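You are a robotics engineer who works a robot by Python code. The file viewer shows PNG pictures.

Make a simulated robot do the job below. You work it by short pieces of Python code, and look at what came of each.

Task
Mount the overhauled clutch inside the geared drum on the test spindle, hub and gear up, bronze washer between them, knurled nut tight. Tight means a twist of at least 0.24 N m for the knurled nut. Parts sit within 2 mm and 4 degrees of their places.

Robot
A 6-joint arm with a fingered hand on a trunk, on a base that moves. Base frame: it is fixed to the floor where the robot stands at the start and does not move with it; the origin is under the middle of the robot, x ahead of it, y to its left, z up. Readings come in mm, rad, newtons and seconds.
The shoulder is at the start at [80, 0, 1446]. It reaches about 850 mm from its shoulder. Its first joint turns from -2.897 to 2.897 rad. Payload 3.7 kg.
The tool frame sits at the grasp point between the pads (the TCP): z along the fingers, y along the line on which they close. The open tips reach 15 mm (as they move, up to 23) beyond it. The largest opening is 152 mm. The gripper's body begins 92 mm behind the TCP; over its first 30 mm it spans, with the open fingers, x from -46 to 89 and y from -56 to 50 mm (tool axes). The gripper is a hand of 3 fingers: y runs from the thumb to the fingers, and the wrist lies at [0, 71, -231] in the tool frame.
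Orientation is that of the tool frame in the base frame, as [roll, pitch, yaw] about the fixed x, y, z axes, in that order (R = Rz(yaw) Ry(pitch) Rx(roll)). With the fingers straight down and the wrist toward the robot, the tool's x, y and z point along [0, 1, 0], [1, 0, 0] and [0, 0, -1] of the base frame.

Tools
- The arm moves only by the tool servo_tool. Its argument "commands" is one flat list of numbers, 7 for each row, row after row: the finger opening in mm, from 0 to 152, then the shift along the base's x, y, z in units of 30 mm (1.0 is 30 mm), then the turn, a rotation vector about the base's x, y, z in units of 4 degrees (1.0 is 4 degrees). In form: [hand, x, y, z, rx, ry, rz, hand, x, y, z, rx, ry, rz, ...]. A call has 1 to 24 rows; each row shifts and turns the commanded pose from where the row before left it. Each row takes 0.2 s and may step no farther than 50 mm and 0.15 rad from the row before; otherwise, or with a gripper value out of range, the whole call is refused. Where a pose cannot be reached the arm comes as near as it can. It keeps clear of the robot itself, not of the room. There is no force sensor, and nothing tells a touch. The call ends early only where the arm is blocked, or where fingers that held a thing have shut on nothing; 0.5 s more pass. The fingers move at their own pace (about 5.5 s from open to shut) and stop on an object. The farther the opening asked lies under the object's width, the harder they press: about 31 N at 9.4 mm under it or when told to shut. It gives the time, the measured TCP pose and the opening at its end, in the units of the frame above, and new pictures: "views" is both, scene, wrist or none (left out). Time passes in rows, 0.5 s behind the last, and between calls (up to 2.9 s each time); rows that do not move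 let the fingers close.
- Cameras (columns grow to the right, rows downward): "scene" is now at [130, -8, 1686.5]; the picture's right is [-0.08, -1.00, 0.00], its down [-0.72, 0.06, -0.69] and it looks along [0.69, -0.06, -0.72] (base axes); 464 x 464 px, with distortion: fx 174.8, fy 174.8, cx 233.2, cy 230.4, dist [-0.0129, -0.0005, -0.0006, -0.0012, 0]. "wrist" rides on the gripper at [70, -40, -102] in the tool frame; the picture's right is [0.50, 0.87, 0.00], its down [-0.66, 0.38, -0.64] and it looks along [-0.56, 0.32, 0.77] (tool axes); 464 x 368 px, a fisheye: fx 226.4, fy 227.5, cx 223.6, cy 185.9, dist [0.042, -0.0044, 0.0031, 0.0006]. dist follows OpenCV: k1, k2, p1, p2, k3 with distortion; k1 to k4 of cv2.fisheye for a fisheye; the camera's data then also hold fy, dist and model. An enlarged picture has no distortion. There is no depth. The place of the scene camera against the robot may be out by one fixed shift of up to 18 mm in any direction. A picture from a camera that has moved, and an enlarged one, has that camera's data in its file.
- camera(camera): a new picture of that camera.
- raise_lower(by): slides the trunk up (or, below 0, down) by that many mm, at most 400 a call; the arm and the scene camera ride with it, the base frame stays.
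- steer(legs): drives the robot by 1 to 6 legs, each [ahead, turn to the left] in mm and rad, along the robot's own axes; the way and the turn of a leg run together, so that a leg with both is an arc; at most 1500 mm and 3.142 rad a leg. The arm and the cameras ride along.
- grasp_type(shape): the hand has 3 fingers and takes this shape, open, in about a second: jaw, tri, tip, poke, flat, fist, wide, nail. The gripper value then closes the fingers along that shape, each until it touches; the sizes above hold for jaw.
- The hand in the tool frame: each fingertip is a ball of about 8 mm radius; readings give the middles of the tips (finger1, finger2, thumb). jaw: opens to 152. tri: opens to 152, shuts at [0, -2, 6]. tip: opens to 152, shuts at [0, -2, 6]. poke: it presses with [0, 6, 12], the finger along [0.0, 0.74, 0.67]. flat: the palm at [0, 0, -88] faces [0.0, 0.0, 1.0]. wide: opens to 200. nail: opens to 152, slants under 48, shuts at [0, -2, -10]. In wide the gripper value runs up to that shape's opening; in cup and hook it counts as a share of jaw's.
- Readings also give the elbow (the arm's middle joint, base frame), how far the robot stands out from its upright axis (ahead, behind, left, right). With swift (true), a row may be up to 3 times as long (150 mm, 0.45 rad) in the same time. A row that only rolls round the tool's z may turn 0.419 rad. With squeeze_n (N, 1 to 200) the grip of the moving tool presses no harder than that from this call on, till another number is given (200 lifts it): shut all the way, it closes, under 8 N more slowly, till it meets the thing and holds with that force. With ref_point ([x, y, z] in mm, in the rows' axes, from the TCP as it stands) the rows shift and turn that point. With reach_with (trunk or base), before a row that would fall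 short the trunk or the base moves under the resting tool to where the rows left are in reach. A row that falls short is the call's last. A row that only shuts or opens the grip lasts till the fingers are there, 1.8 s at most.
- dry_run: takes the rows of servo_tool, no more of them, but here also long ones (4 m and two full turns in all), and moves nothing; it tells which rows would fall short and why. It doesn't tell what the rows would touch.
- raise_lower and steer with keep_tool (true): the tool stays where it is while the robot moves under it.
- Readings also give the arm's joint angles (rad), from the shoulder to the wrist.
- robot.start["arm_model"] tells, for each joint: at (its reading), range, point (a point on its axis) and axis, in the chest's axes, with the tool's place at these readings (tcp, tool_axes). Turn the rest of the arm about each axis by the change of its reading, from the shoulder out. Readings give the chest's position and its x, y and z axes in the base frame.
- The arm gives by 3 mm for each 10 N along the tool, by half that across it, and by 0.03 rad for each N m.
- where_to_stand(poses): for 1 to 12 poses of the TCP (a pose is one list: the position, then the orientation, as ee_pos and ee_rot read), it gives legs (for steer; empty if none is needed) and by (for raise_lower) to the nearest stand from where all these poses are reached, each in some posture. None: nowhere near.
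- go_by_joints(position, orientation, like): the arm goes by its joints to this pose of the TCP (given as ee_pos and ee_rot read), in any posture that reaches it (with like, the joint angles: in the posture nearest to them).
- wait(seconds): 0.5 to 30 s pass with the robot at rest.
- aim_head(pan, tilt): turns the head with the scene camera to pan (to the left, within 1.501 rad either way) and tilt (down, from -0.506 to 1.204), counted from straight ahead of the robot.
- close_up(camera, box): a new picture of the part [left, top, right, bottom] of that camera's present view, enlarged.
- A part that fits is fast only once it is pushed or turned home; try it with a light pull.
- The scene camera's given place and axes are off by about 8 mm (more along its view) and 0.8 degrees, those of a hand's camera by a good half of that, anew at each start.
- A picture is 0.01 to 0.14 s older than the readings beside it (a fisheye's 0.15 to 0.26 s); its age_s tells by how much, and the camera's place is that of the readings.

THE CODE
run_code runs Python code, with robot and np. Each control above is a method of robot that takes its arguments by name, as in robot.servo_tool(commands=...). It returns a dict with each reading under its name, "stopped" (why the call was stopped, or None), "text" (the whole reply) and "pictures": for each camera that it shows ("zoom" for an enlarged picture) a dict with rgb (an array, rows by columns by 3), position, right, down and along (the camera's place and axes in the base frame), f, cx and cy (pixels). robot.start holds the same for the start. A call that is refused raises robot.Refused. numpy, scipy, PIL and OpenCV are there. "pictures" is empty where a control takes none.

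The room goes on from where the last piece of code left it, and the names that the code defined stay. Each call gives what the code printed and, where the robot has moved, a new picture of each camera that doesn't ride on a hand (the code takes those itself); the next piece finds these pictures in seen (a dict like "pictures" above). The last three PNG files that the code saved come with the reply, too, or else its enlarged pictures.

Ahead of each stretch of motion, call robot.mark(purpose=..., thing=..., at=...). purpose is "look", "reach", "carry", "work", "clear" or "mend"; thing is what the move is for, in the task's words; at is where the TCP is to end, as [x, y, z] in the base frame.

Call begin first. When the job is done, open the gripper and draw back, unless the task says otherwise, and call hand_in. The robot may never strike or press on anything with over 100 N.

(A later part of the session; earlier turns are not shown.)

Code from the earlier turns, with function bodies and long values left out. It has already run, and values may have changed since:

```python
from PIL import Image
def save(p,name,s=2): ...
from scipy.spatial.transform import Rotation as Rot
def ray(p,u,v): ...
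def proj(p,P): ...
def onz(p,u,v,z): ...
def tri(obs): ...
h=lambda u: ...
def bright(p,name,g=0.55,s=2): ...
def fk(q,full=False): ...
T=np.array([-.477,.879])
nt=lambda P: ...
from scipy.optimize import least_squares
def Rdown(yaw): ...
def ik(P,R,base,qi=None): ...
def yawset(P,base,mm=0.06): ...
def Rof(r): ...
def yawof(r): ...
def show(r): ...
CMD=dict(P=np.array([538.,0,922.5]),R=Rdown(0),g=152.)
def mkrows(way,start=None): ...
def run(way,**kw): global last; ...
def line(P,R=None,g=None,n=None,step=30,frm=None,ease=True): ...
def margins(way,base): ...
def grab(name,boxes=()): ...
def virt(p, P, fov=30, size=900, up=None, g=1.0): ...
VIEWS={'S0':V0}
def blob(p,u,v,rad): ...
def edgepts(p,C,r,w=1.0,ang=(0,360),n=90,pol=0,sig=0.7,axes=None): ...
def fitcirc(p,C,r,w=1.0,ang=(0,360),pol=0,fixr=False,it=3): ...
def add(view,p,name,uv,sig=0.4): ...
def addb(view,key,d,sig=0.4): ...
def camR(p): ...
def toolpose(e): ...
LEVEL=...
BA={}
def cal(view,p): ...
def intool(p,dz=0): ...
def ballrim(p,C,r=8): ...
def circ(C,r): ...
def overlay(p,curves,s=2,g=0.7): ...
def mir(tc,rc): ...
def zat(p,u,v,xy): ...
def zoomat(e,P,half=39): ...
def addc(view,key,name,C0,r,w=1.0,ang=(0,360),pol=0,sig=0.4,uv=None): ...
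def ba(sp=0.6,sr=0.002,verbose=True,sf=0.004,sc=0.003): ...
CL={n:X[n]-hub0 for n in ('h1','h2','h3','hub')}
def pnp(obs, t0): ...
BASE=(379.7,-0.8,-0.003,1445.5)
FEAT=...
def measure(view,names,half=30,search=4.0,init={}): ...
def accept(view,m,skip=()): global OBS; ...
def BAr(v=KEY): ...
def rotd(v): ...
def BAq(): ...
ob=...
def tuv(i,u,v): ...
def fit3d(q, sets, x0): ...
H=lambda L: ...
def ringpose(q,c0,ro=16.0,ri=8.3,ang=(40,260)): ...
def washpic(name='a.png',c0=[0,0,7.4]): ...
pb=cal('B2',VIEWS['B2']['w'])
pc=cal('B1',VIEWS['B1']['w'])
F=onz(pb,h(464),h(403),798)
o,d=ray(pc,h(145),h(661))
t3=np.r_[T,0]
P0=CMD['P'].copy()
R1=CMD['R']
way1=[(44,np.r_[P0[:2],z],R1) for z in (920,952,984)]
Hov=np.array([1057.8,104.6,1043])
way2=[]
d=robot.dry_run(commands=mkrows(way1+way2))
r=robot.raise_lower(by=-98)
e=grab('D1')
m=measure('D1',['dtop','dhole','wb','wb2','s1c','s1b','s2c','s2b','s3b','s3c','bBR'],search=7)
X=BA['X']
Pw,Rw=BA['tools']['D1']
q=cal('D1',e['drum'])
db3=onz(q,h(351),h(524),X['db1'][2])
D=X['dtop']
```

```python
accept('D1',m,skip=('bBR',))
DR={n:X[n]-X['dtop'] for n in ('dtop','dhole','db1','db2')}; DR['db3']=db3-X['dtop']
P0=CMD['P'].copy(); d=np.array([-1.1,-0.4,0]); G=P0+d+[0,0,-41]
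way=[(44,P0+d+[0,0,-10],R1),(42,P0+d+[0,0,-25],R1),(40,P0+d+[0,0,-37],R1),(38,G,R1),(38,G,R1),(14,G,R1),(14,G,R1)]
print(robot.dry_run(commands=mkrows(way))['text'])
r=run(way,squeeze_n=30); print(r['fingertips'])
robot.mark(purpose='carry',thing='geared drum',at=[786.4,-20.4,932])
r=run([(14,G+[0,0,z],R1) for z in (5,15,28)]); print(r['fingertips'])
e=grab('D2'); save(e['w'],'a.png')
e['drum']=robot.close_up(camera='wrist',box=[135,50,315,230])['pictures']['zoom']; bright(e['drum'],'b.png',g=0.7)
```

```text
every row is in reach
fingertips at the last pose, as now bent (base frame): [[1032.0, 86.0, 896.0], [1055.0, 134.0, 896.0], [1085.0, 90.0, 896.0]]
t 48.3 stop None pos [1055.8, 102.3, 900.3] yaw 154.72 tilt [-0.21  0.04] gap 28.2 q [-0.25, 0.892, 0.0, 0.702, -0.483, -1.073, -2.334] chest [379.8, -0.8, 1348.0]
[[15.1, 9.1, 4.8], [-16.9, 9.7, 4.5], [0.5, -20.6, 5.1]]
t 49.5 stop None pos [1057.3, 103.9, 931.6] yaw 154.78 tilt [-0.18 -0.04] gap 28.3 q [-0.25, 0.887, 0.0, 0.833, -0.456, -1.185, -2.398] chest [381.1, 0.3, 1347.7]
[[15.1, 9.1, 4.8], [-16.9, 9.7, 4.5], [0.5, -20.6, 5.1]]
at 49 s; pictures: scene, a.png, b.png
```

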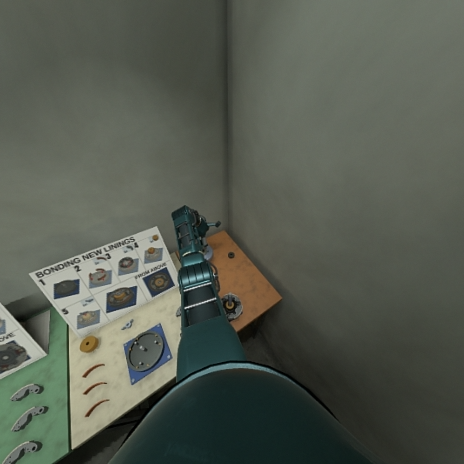

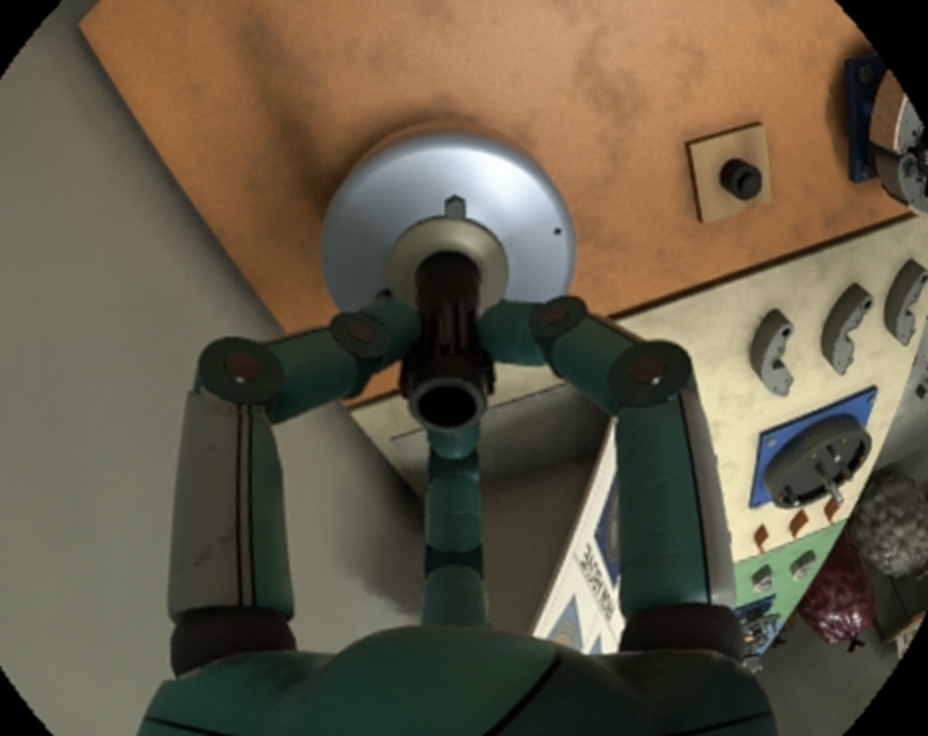

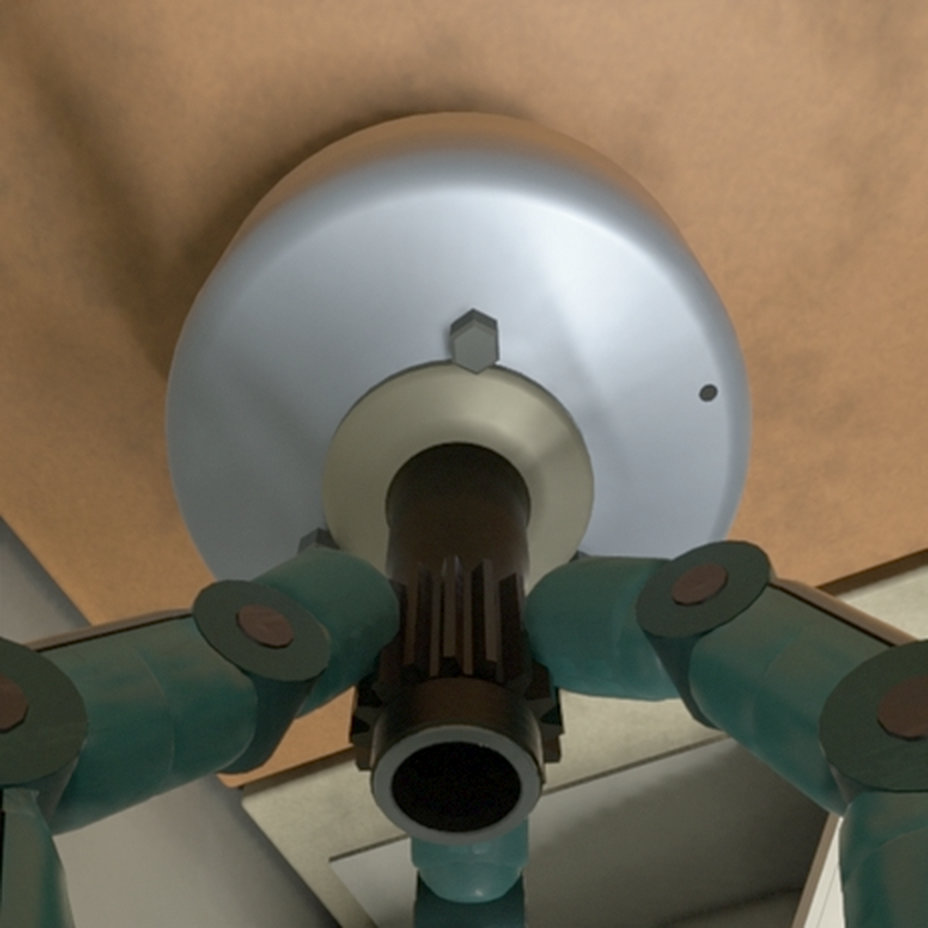

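```python
D=X['dtop'].copy(); q1=cal('D1',VIEWS['D1']['drum'])
def onaxis(q,z0,r0,ang,pol=0,w=1.2):
    z=z0
    for i in range(4):
        C,r0,rs,n=fitcirc(q,[D[0],D[1],z],r0,w if i==0 else 0.6,ang=ang,pol=pol); u,v=proj(q,C)[0]; z2=zat(q,u,v,D)[2]; r0*=(q['position'][2]-z2)/(q['position'][2]-z); z=z2
    return z-D[2],r0,rs,C[:2]-D[:2]
fl=onaxis(q1,838,24.3,(150,390)); print('flange',fl)
bt=fitcirc(q1,[D[0],D[1],797.8],56,2,ang=(225,315)); print(bt)
E=edgepts(q1,[D[0],D[1],797.8],56,2,ang=(235,305)); rb=np.median(np.hypot(*(E[:,:2]-D[:2]).T)); print(rb)
E=edgepts(q1,[D[0],D[1],842],12.2,1.5,ang=(200,340),pol=1); rt=np.median(np.hypot(*(E[:,:2]-D[:2]).T)); print(rt)
DC=[(0,8.33,(0,360),1),(fl[0],fl[1],(165,375),0),(797.8-D[2],rb,(235,305),0),(842-D[2],rt,(200,340),1)]
def drumpose(q,t0,pts,rv0=(0,0,0),name='a.png',DCs=None):
    DCs=DCs or DC
    t,rv,rs=pnp([(q,DR[n],uv,0.5) for n,uv in pts.items()],t0); x=np.r_[t,rv]
    for it in range(4):
        R=rotd(x[3:]); Es=[]
        for z,rr,ang,pol in DCs:
            E=edgepts(q,x[:3]+R@[0,0,z],rr,1.5 if it<2 else 0.7,ang,n=40,pol=pol,axes=R.T[:2]); dd=E-q['position']; Es.append(dd/np.linalg.norm(dd,axis=1)[:,None])
        def res(x):
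            R=rotd(x[3:]); n=R[:,2]; o=q['position']; out=[]
            for (z,rr,ang,pol),dd in zip(DCs,Es):
                C=x[:3]+n*z; P=o+dd*(((C-o)@n)/(dd@n))[:,None]; out.append((np.linalg.norm(P-C,axis=1)-rr)/0.3)
            for k,uv in pts.items():
                if k!='dtop': out.append((proj(q,x[:3]+R@DR[k])[0]-uv)/0.4)
            return np.concatenate(out)
        s=least_squares(res,x,loss='soft_l1'); x=s.x
    R=rotd(x[3:]); Image.fromarray(overlay(q,[circ([0,0,z],rr)@R.T+x[:3] for z,rr,_,_ in DCs])).save(name)
    print('drum top',x[:3],'rot',x[3:],'res',np.median(np.abs(s.fun))*0.3,s.fun[-4:]); return x
VIEWS['D2']=e; q=cal('D2',e['drum']); Pt,Rt=toolpose(e)
pts=dict(dhole=blob(q,708,393,8),db1=(h(475),h(349)),dtop=(h(456),h(789)))
x=drumpose(q,Pt+[0,0,12],pts); print('in tool',Rt.T@(x[:3]-Pt),np.degrees(Rt.T@rotd(x[3:])[:,2])[:2])
```

```text
flange (np.float64(-79.19780068752868), np.float64(25.871223269193262), 0.11716087394492192, array([0.14, 0.02]))
(array([1058.18,  102.12,  797.8 ]), np.float64(56.1281333479814), 0.058624977491763985, 90)
56.95122218128573
13.446687102827466
drum top [1059.25  103.87  947.45] rot [-0.35  0.27  0.98] res 0.05086712434323993 [-0.71 -0.12  0.32  0.97]
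in tool [ -1.5   -1.55 -14.34] [-0.46  0.04]
at 49 s; pictures: a.png
```

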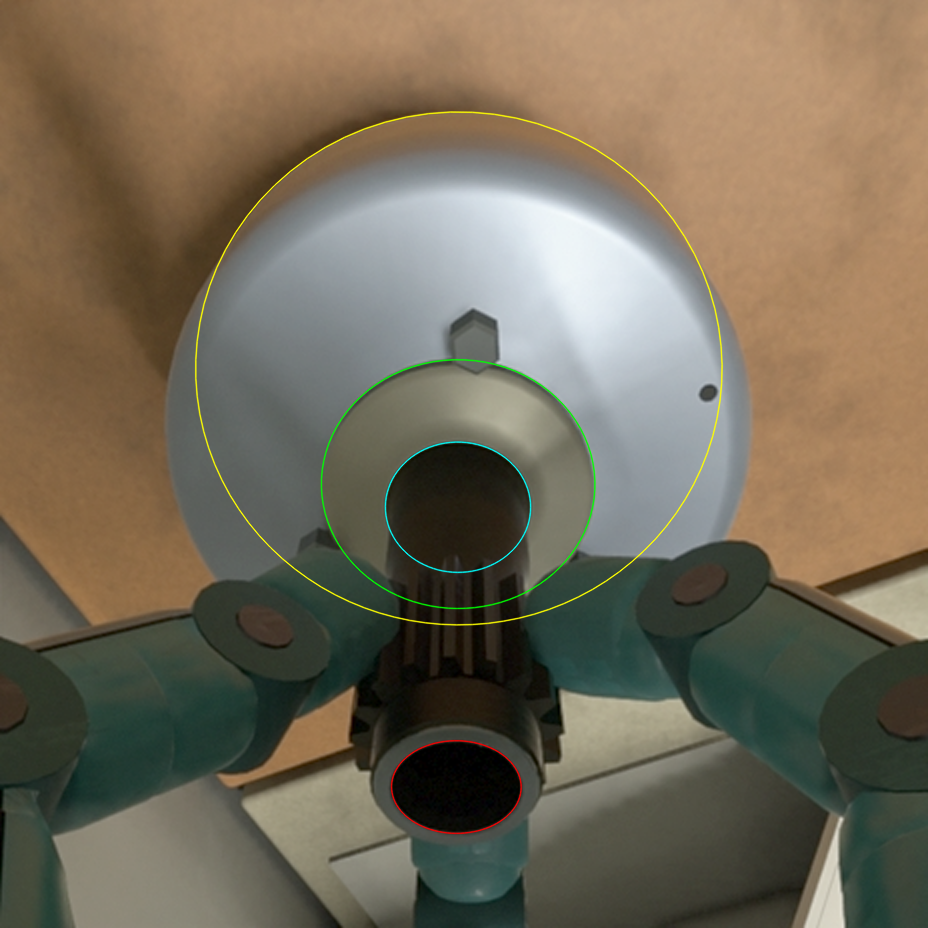

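```python
del VIEWS['D2']
r=robot.raise_lower(by=127); last=r; show(r); CMD['P']=CMD['P']+[0,0,127]
BASE=BASE[:3]+(r['chest position'][2],)
P0=CMD['P'].copy(); Hov=np.array([783.5,-19.8,1081]); R2=rotd([0.3,-0.2,0])@R1; way=[]
for a,z in [(0.04,1063),(0.13,1070),(0.26,1077),(0.4,1081),(0.54,1082),(0.68,1082),(0.8,1082),(0.9,1081),(0.97,1078),(1,1070),(1,1058),(1,1049),(1,1045)]:
    way.append((14,np.r_[P0[:2]+a*(Hov-P0)[:2],z],R2))
print(margins(way,BASE)); d=robot.dry_run(commands=mkrows(way)); print(d['text'])
assert 'every row is in reach' in d['text'] and r['finger_gap']>24
r=run(way)
e=grab('D3'); VIEWS['D3']=e; save(e['w'],'b.png')
e['drum']=robot.close_up(camera='wrist',box=[135,50,315,230])['pictures']['zoom']; bright(e['drum'],'a.png',g=0.7)
m=measure('D3',['nut','wb','wb2','wpin'],search=7)
```

```text
t 51.6 stop None pos [1057.4, 105.7, 1058.3] yaw 154.78 tilt [-0.18 -0.04] gap 28.1 q [-0.251, 0.885, 0.0, 0.836, -0.456, -1.187, -2.398] chest [381.3, -0.1, 1474.7]
[0.57 0.51 0.44 0.38 0.33 0.28 0.25 0.21 0.19 0.19 0.21 0.22 0.23]
every row is in reach
fingertips at the last pose, as now bent (base frame): [[769.0, -30.0, 1039.0], [782.0, -1.0, 1039.0], [802.0, -29.0, 1039.0]]
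t 55.4 stop None pos [783.2, -21.0, 1043.5] yaw 154.78 tilt [0.35 0.4 ] gap 27.9 q [-0.035, 0.0, 0.0, 2.267, -0.291, -1.62, -2.779] chest [379.9, 0.2, 1475.8]
at 55 s; pictures: scene, b.png, a.png, m.png
```

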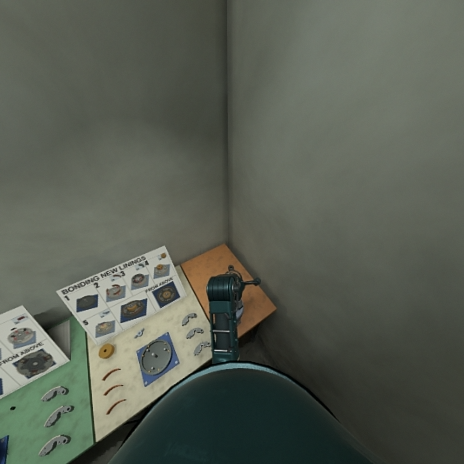

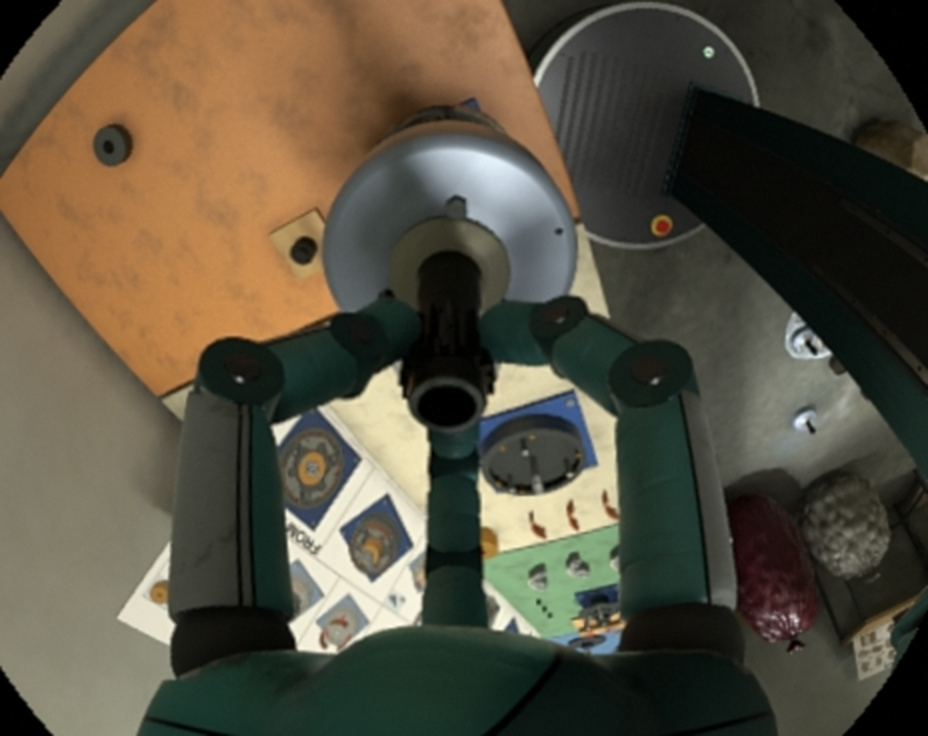

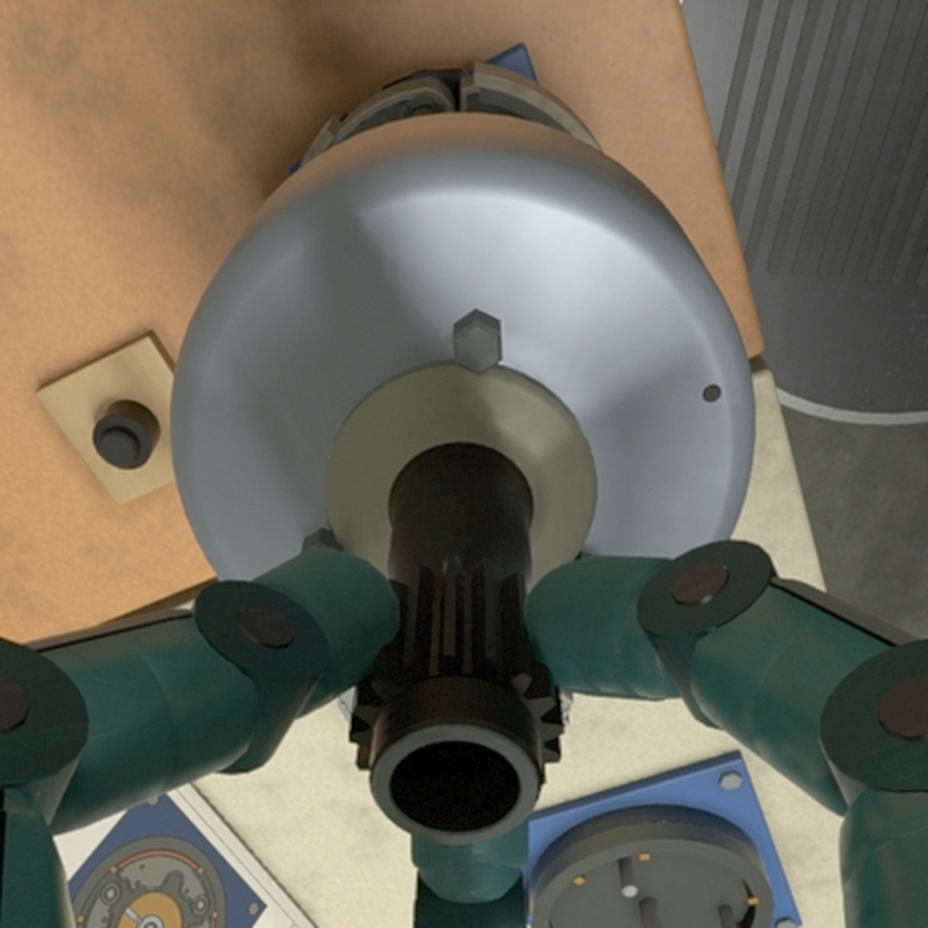

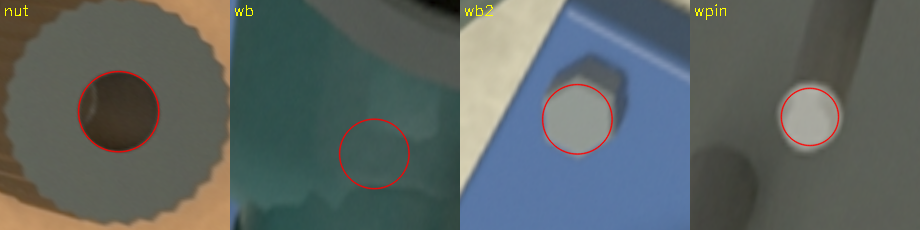

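```python
accept('D3',m,skip=('wb',)); X=BA['X']
q7=cal('C7',VIEWS['C7']['clutch'])
t7,rv7,_=pnp([(q7,)+o[1:] for o in ob],[786,-20,860]); L1s=t7+rotd(rv7)@CL['L1']; L1s=onz(q7,h(515),h(122),L1s[2]); print(t7,L1s)
e['block']=zoomat(e,(X['kFR']+X['kBL'])/2,30); e['edge']=zoomat(e,L1s,25)
a=overlay(cal('D3',e['block']),[circ(X[k],1) for k in ('kFR','kBR','kBL')],s=1.5); b=overlay(cal('D3',e['edge']),[circ(L1s,1),circ([t7[0],t7[1],L1s[2]],51.5)],s=1.5)
Image.fromarray(np.hstack([a,b])).save('a.png')
```

```text
[786.48 -20.21 858.75] [785.23 -71.73 848.38]
at 55 s; pictures: a.png
```

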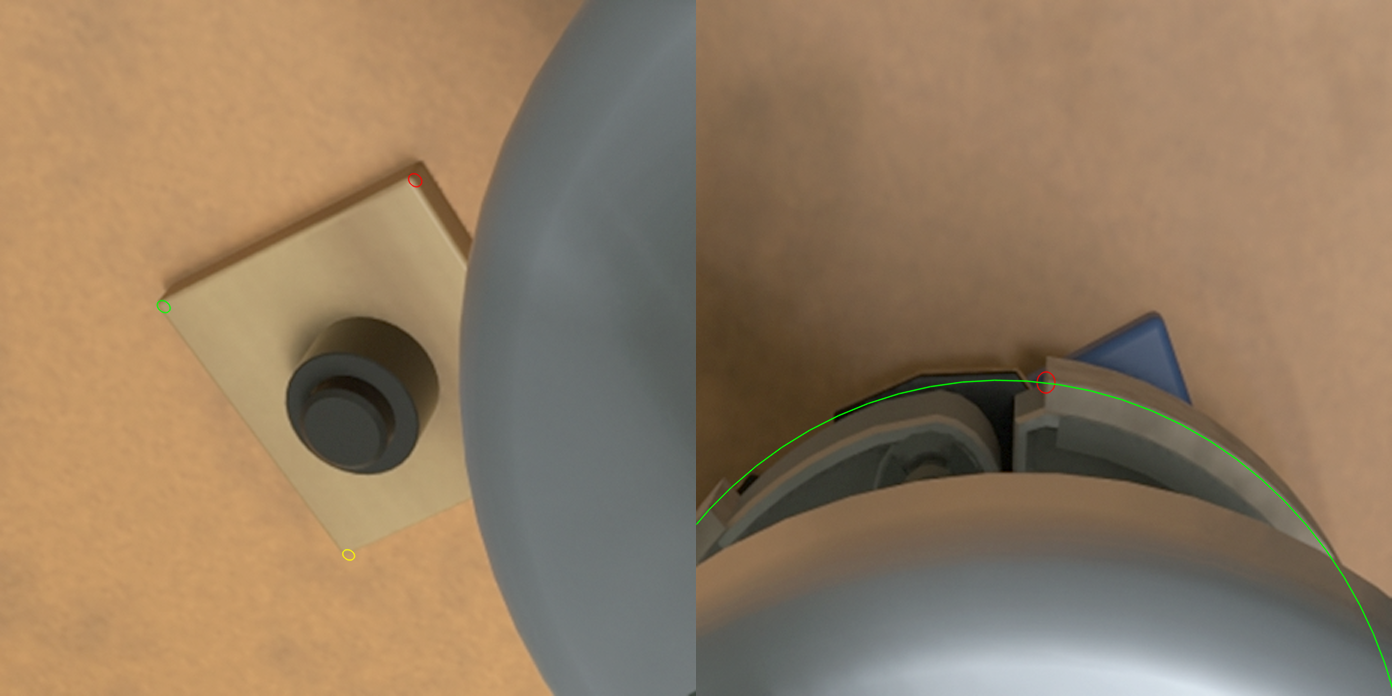

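```python
def locate(view,obs,sp=0.7,sr=2.0):
    e=VIEWS[view]; P0_,R0_=toolpose(e); P0_=(P0_+np.array(e['r']['ee_pos']))/2; R0_=Rot.from_matrix([R0_,Rof(e['r'])]).mean().as_matrix()
    def un(x):
        P=P0_+x[:3];R=Rot.from_rotvec(x[3:]/1000).as_matrix()@R0_; return P,R,P+R@BA['tc'],R@BA['rc']
    def res(x):
        P,R,o,Rc=un(x); out=[]
        for p,M,uv,s in obs:
            c=Rc.T@(M-o); out.append((c[:2]/c[2]*p['f']+[p['cx'],p['cy']]-np.array(uv))/s)
        return np.concatenate(out+[x[:3]/sp,x[3:]/sr])
    s=least_squares(res,np.zeros(6),loss='soft_l1',f_scale=2.5); P,R,o,Rc=un(s.x); BA['tools'][view]=(P,R); BA['cams'][view]=(o,Rc)
    print('tool',P,'d',s.x,'sd',np.sqrt(np.diag(np.linalg.inv(s.jac.T@s.jac))),'res',np.round(s.fun[:-6],1)); return P,R
k=lambda u,v:((u+.5)/1.5-.5,(v+.5)/1.5-.5)
obs=[(m[n][0],X[n],m[n][1],0.7) for n in ('nut','wb2','wpin')]
obs+=[(e['block'],X[n],k(*uv),1.5) for n,uv in dict(kFR=(412,176),kBR=(158,302),kBL=(346,552)).items()]+[(e['edge'],L1s,k(1046-696,382),1.5)]
Pt,Rt=locate('D3',obs)
q=cal('D3',e['drum']); pts=dict(dhole=blob(q,712,393,8),db1=(h(478),h(349)),dtop=(h(455),h(789)))
x=drumpose(q,Pt+[0,0,14],pts,DCs=[DC[0],DC[1],DC[3]]); n=rotd(x[3:])[:,2]; print('in tool',Rt.T@(x[:3]-Pt),np.degrees(Rt.T@n)[:2])
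print('boss',x[:3]-83*n,'spindle',X['top'],Pt-CMD['P'])
```

```text
tool [ 782.41  -21.22 1044.08] d [-0.4  -0.01  0.1   0.91 -0.21  0.78] sd [0.32 0.31 0.29 1.31 1.1  0.56] res [ 0.  -0.6 -0.3 -0.8  0.   0.5  0.2  0.9  1.   0.9 -0.3  0.5 -0.1 -0.7]
drum top [ 784.51  -20.84 1058.55] rot [0.14 0.3  1.05] res 0.05324886514010263 [ 0.16 -0.21  0.17  0.71]
in tool [ -1.4   -1.77 -14.46] [-0.64 -0.48]
boss [784.07 -20.64 975.56] spindle [786.47 -20.44 963.1 ] [-1.09 -1.42 -0.92]
at 55 s; pictures: a.png
```

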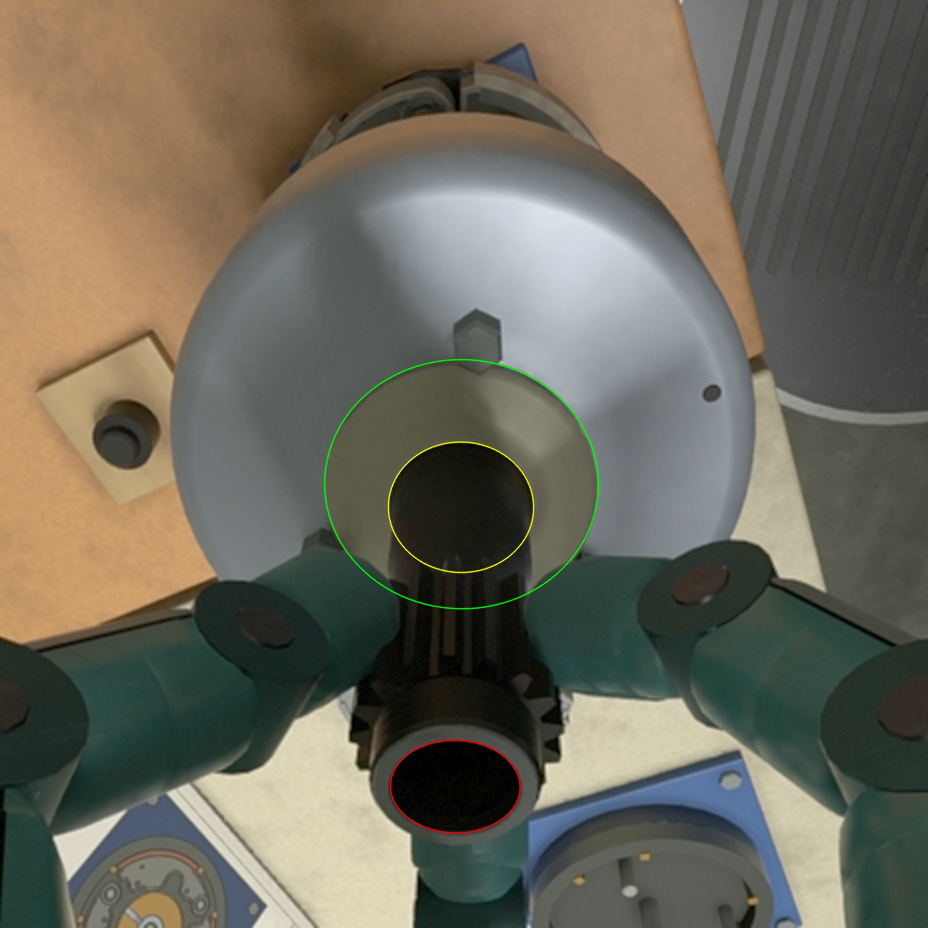

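```python
P0=CMD['P'].copy(); R2=CMD['R']; d=np.array([2.3,0.5,0])
r=run([(14,P0+d+[0,0,-z],R2) for z in (4,10,17,24,30,36,42)])
def drumchk(name):
    global pts
    e=grab(name); e['drum']=robot.close_up(camera='wrist',box=[135,50,315,230])['pictures']['zoom']; VIEWS[name]=e
    q=cal(name,e['drum']); Pt,Rt=toolpose(e)
    uv=blob(q,pts['dhole'][0]*2+.5,pts['dhole'][1]*2+.5,8); du=np.array(uv)-pts['dhole']; print('shift px',du)
    pts=dict(dhole=uv,db1=tuple(np.array(pts['db1'])+du),dtop=pts['dtop'])
    x=drumpose(q,Pt+[0,0,14],pts,DCs=[DC[0],DC[1],DC[3]]); n=rotd(x[3:])[:,2]; print('tool',Pt,'in tool',Rt.T@(x[:3]-Pt),np.degrees(Rt.T@n)[:2]); return e,x
e,x=drumchk('D4')
```

```text
t 57.3 stop None pos [786.1, -18.6, 1000.0] yaw 154.78 tilt [0.2  0.35] gap 28.3 q [-0.04, -0.052, 0.0, 2.143, -0.297, -1.454, -2.724] chest [379.9, 0.2, 1475.8]
shift px [-0.53 -0.84]
drum top [ 787.34  -19.58 1016.37] rot [-0.07  0.15  1.12] res 0.05437893229415547 [-0.18  0.03 -0.06  2.17]
tool [ 785.42  -20.07 1001.96] in tool [ -1.39  -1.54 -14.4 ] [-0.63 -0.17]
at 57 s; pictures: scene, a.png
```

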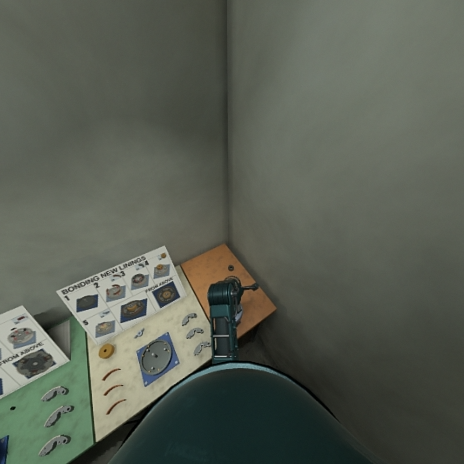

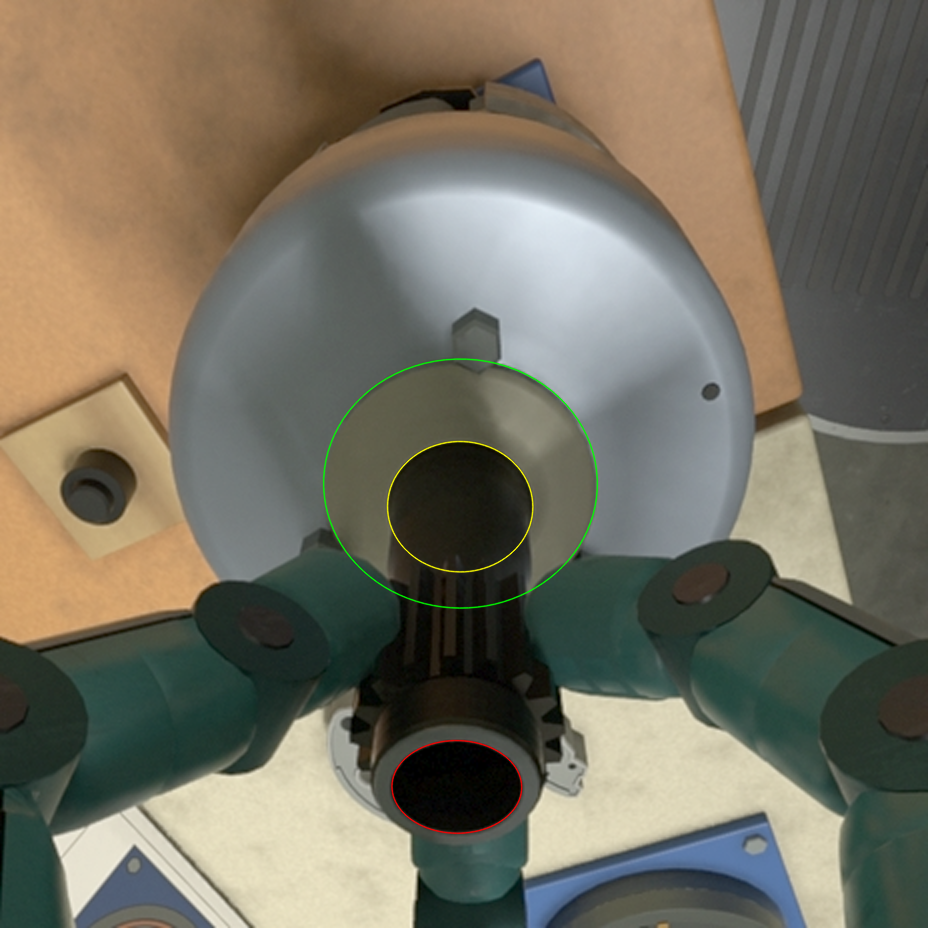

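```python
P0=CMD['P'].copy(); d=np.array([-0.3,-0.3,0])
r=run([(14,P0+d+[0,0,-z],R2) for z in (8,20,32,42,48,53,58)])
e,x=drumchk('D5')
```

```text
t 59.2 stop None pos [785.7, -20.5, 946.3] yaw 154.78 tilt [0.35 0.4 ] gap 28.4 q [-0.038, -0.101, 0.0, 1.972, -0.311, -1.239, -2.658] chest [379.9, 0.2, 1475.8]
shift px [-0.95  0.74]
drum top [787.17 -19.6  960.97] rot [ 0.77 -0.12  1.32] res 0.07641599435672042 [ 0.79 -0.33  0.11  2.15]
tool [785.28 -19.15 945.64] in tool [ -0.57  -1.93 -15.32] [ 0.13 -0.36]
at 59 s; pictures: scene, a.png
```

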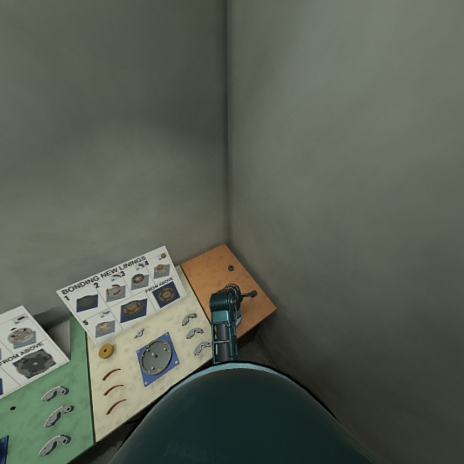

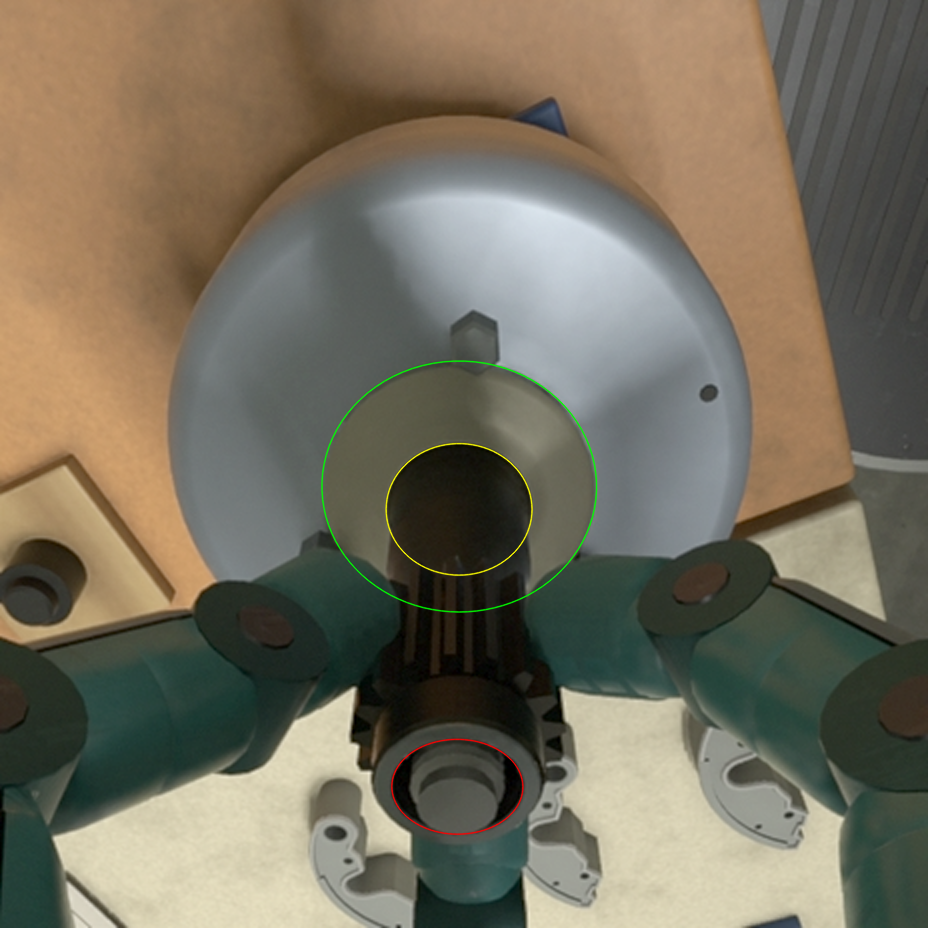

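```python
m=measure('D5',['wb2','s1c','s1b','s2c','s2d','s3b','nut'],search=6)
obs=[(m[n][0],X[n],m[n][1],0.7) for n in ('nut','wb2','s1c','s2c','s2d','s3b')]
obs+=[(e['drum'],X['kFR'],(h(66),h(464)),1.0),(e['drum'],X['kFL'],(h(172),h(601)),1.0)]
Pt,Rt=locate('D5',obs)
q=cal('D5',e['drum']); pts=dict(dhole=blob(q,709,393,8),db1=(h(475),h(350.5)),dtop=(h(457),h(788)))
x=drumpose(q,Pt+[0,0,14],pts); n=rotd(x[3:])[:,2]; print('in tool',Rt.T@(x[:3]-Pt),np.degrees(Rt.T@n)[:2],Pt-CMD['P'])
e['top']=zoomat(e,X['top'],30); q=cal('D5',e['top']); print(fitcirc(q,X['top'],5.05,0.8,ang=(-20,200)))
Image.fromarray(overlay(q,[circ(X['top'],5.05),circ(x[:3],8.33)],g=0.5)).save('b.png')
```

```text
tool [784.76 -20.19 945.02] d [-0.73 -0.37 -0.95 -0.57  0.31  0.66] sd [0.27 0.26 0.22 1.37 1.01 0.73] res [ 0.2 -0.6  0.1  0.  -0.3 -0.6 -0.2 -0.2  0.6  0.4  0.   0.   0.   0.7
 -0.3  1.6]
drum top [786.66 -20.64 960.34] rot [ 0.75 -0.08  1.42] res 0.08246199383339903 [ 0.66 -0.21  0.04  0.3 ]
in tool [ -0.54  -1.94 -15.31] [ 0.18 -0.39] [-0.74 -0.59  0.02]
(array([786.57, -20.11, 963.1 ]), np.float64(5.065524625049954), 0.025048485171872414, 89)
at 59 s; pictures: m.png, a.png, b.png
```

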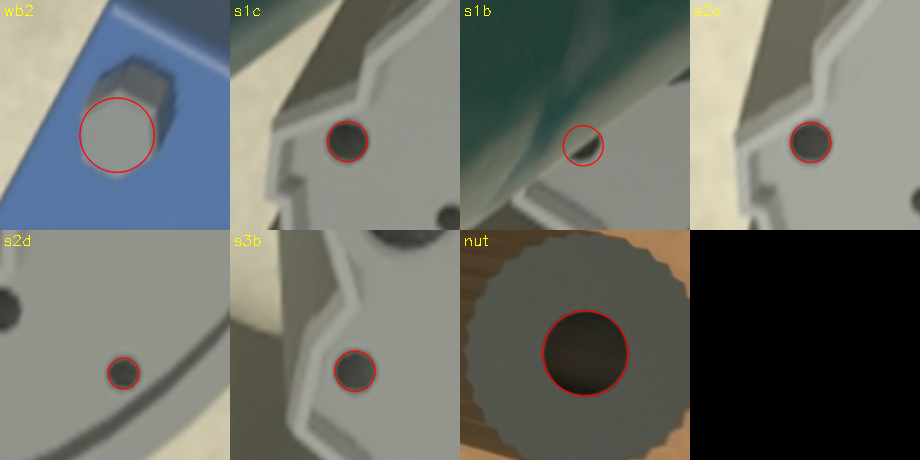

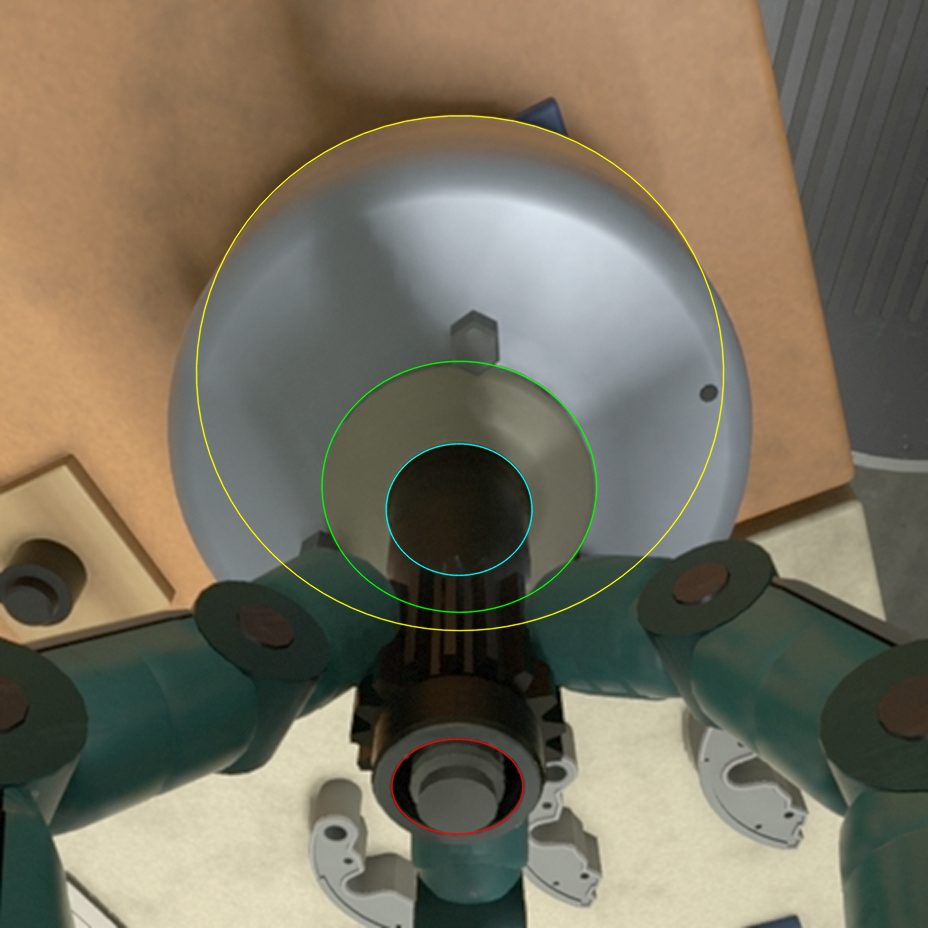

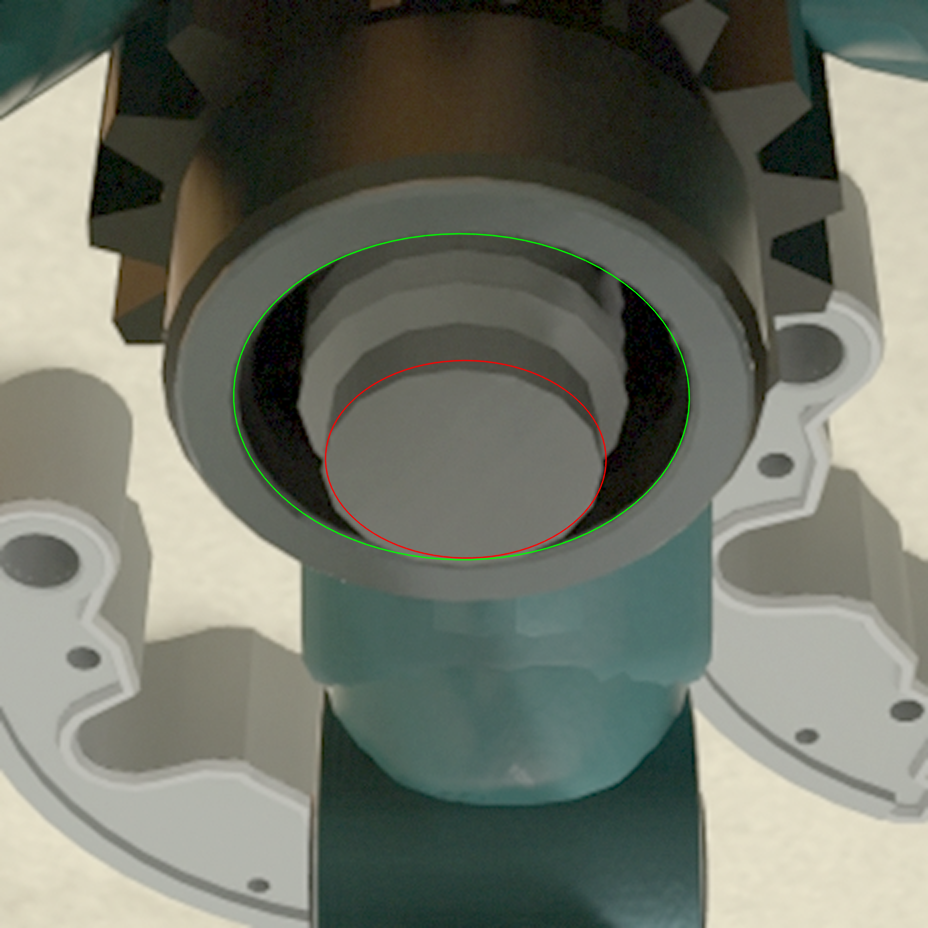

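```python
P0=CMD['P'].copy(); d=np.array([0,-0.3,0])
r=run([(14,P0+d+[0,0,-z],R2) for z in (4,8,11)])
DC[0]=(0,8.33,(170,370),1)
def drumchk2(name):
    e=grab(name); e['drum']=robot.close_up(camera='wrist',box=[135,50,315,230])['pictures']['zoom']; VIEWS[name]=e
    m=measure(name,['wb2','s1c','s2c','s2d','s3b','nut'],search=6)
    Pt,Rt=locate(name,[(m[n][0],X[n],m[n][1],0.7) for n in m])
    e['top']=zoomat(e,X['top']-[0,0,8],36); q=cal(name,e['top']); C,rr,_,_=fitcirc(q,X['top'],5.05,0.9,ang=(170,370)); print('tip',C,rr)
    Pt,Rt=locate(name,[(m[n][0],X[n],m[n][1],0.7) for n in m]+[(e['top'],X['top'],proj(q,C)[0],0.7)]); print('err',Pt-CMD['P'])
    q=cal(name,e['drum']); uv=blob(q,709,393,8); print('dhole px',np.array(uv)*2+.5)
    bright(e['drum'],'a.png',g=0.7); bright(e['top'],'b.png',g=0.5); return e
e=drumchk2('D6')
```

```text
t 60.3 stop None pos [784.8, -19.6, 932.8] yaw 154.78 tilt [0.35 0.4 ] gap 28.4 q [-0.035, -0.106, 0.0, 1.932, -0.312, -1.196, -2.646] chest [379.9, 0.7, 1475.8]
tool [784.54 -20.66 933.59] d [ 0.3  -0.59  0.73 -0.36 -1.02 -0.33] sd [0.27 0.25 0.21 1.36 1.   0.75] res [-0.  -0.   0.1 -0.1 -0.2 -0.   0.7  0.6 -0.5 -0.5 -0.2  0.1]
tip [786.6  -20.32 963.1 ] 4.981113319249911
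tool [784.41 -20.67 933.51] d [ 0.18 -0.61  0.65  0.03 -1.47 -0.58] sd [0.05 0.11 0.09 0.39 0.47 0.42] res [ 0.1  0.   0.1  0.  -0.3 -0.   0.6  0.6 -0.6 -0.6 -0.2  0.2  0.1 -0. ]
err [-1.09 -0.77 -0.49]
dhole px [708.03 393.1 ]
at 60 s; pictures: scene, m.png, a.png, b.png
```

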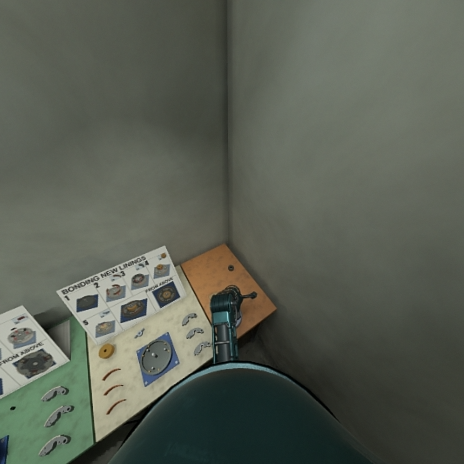

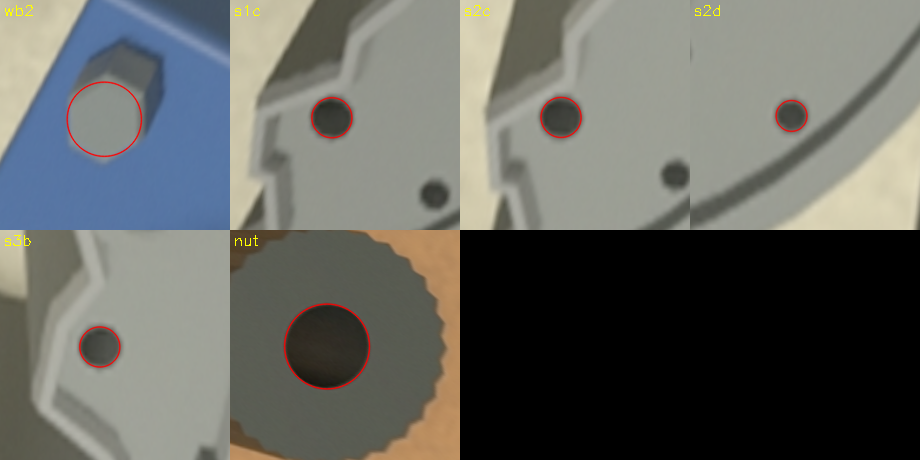

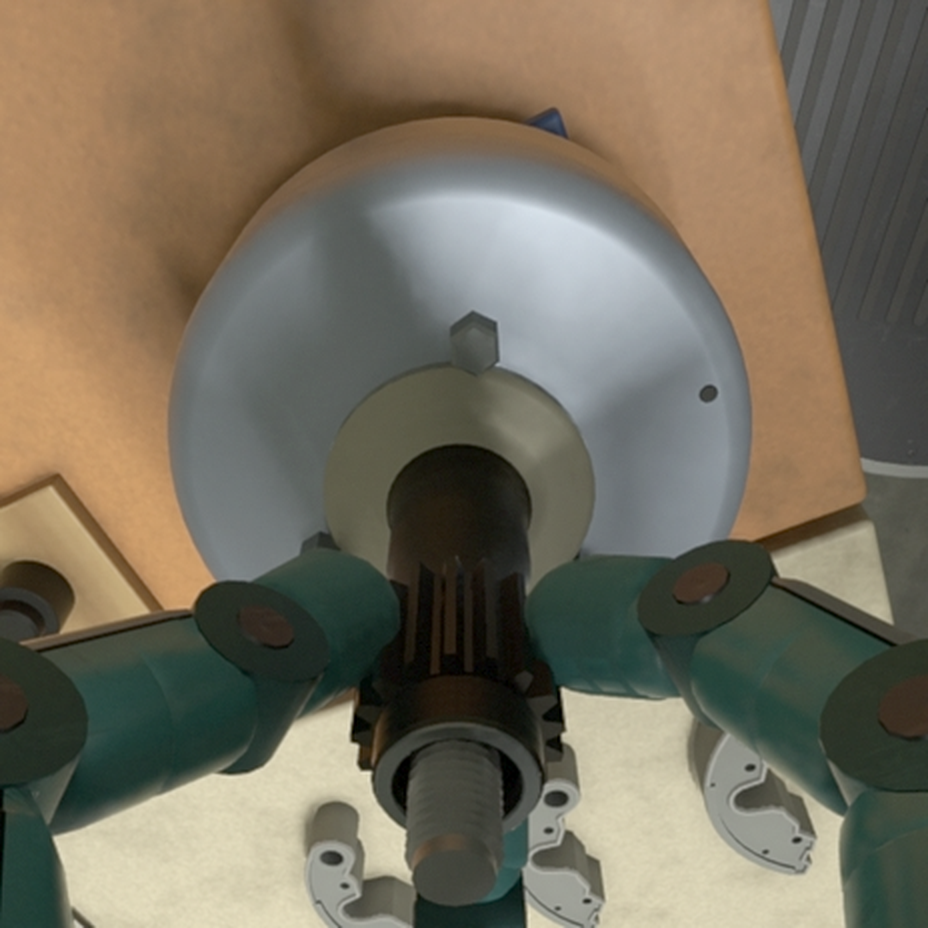

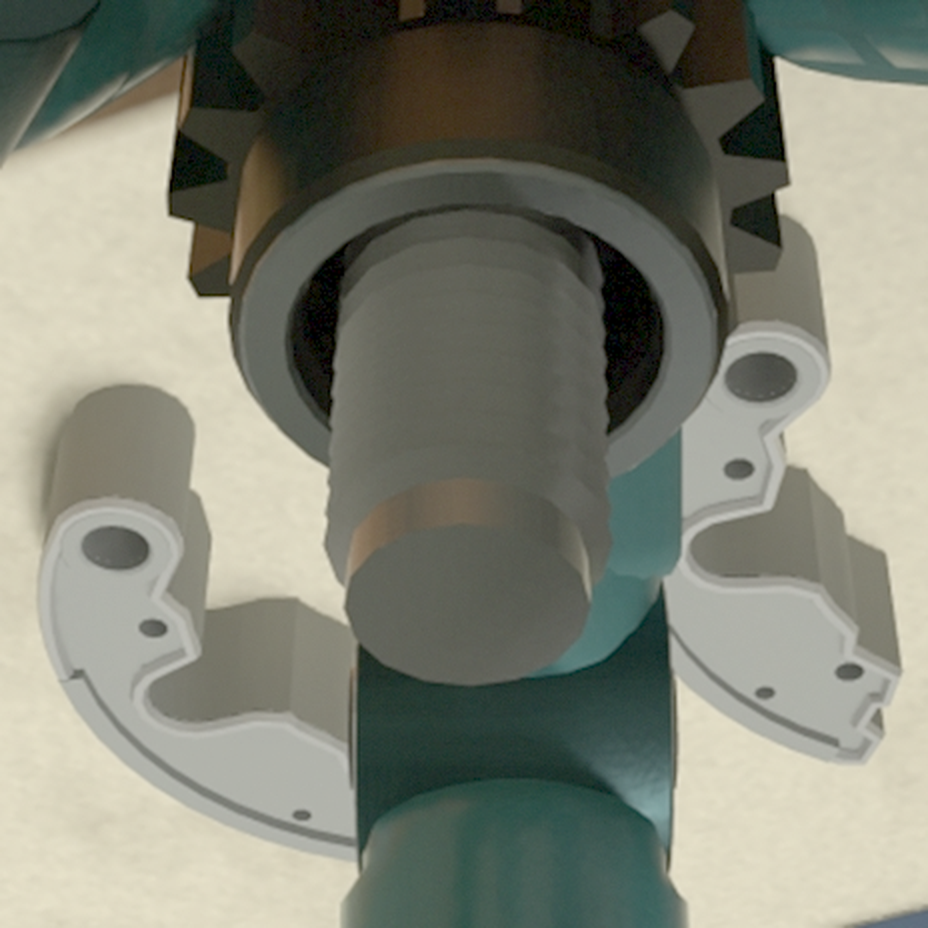

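```python
P0=CMD['P'].copy()
r=run([(14,P0+[0,0,-z],R2) for z in (3,5.5,7)])
e=drumchk2('D7')
```

```text
t 61.4 stop None pos [785.6, -21.0, 931.1] yaw 154.77 tilt [0.66 0.38] gap 28.2 q [-0.035, -0.108, 0.0, 1.923, -0.314, -1.18, -2.642] chest [378.4, 0.2, 1475.3]
tool [784.77 -20.99 931.35] d [-0.62  0.49  0.23  0.88  0.62  1.44] sd [0.27 0.25 0.21 1.35 0.99 0.76] res [-0.1  0.1 -0.1 -0.1  0.1  0.1  0.4  0.3 -0.1 -0.2 -0.   0.2]
tip [786.75 -20.22 963.1 ] 4.99123509028033
tool [784.52 -21.   931.19] d [-0.87  0.47  0.08  1.58 -0.3   0.89] sd [0.05 0.11 0.09 0.39 0.47 0.42] res [ 0.2  0.2 -0.1  0.1 -0.1  0.   0.2  0.2 -0.5 -0.5 -0.   0.5  0.2 -0.1]
err [-0.98 -1.1   4.19]
dhole px [710.92 394.06]
at 61 s; pictures: scene, m.png, a.png, b.png
```

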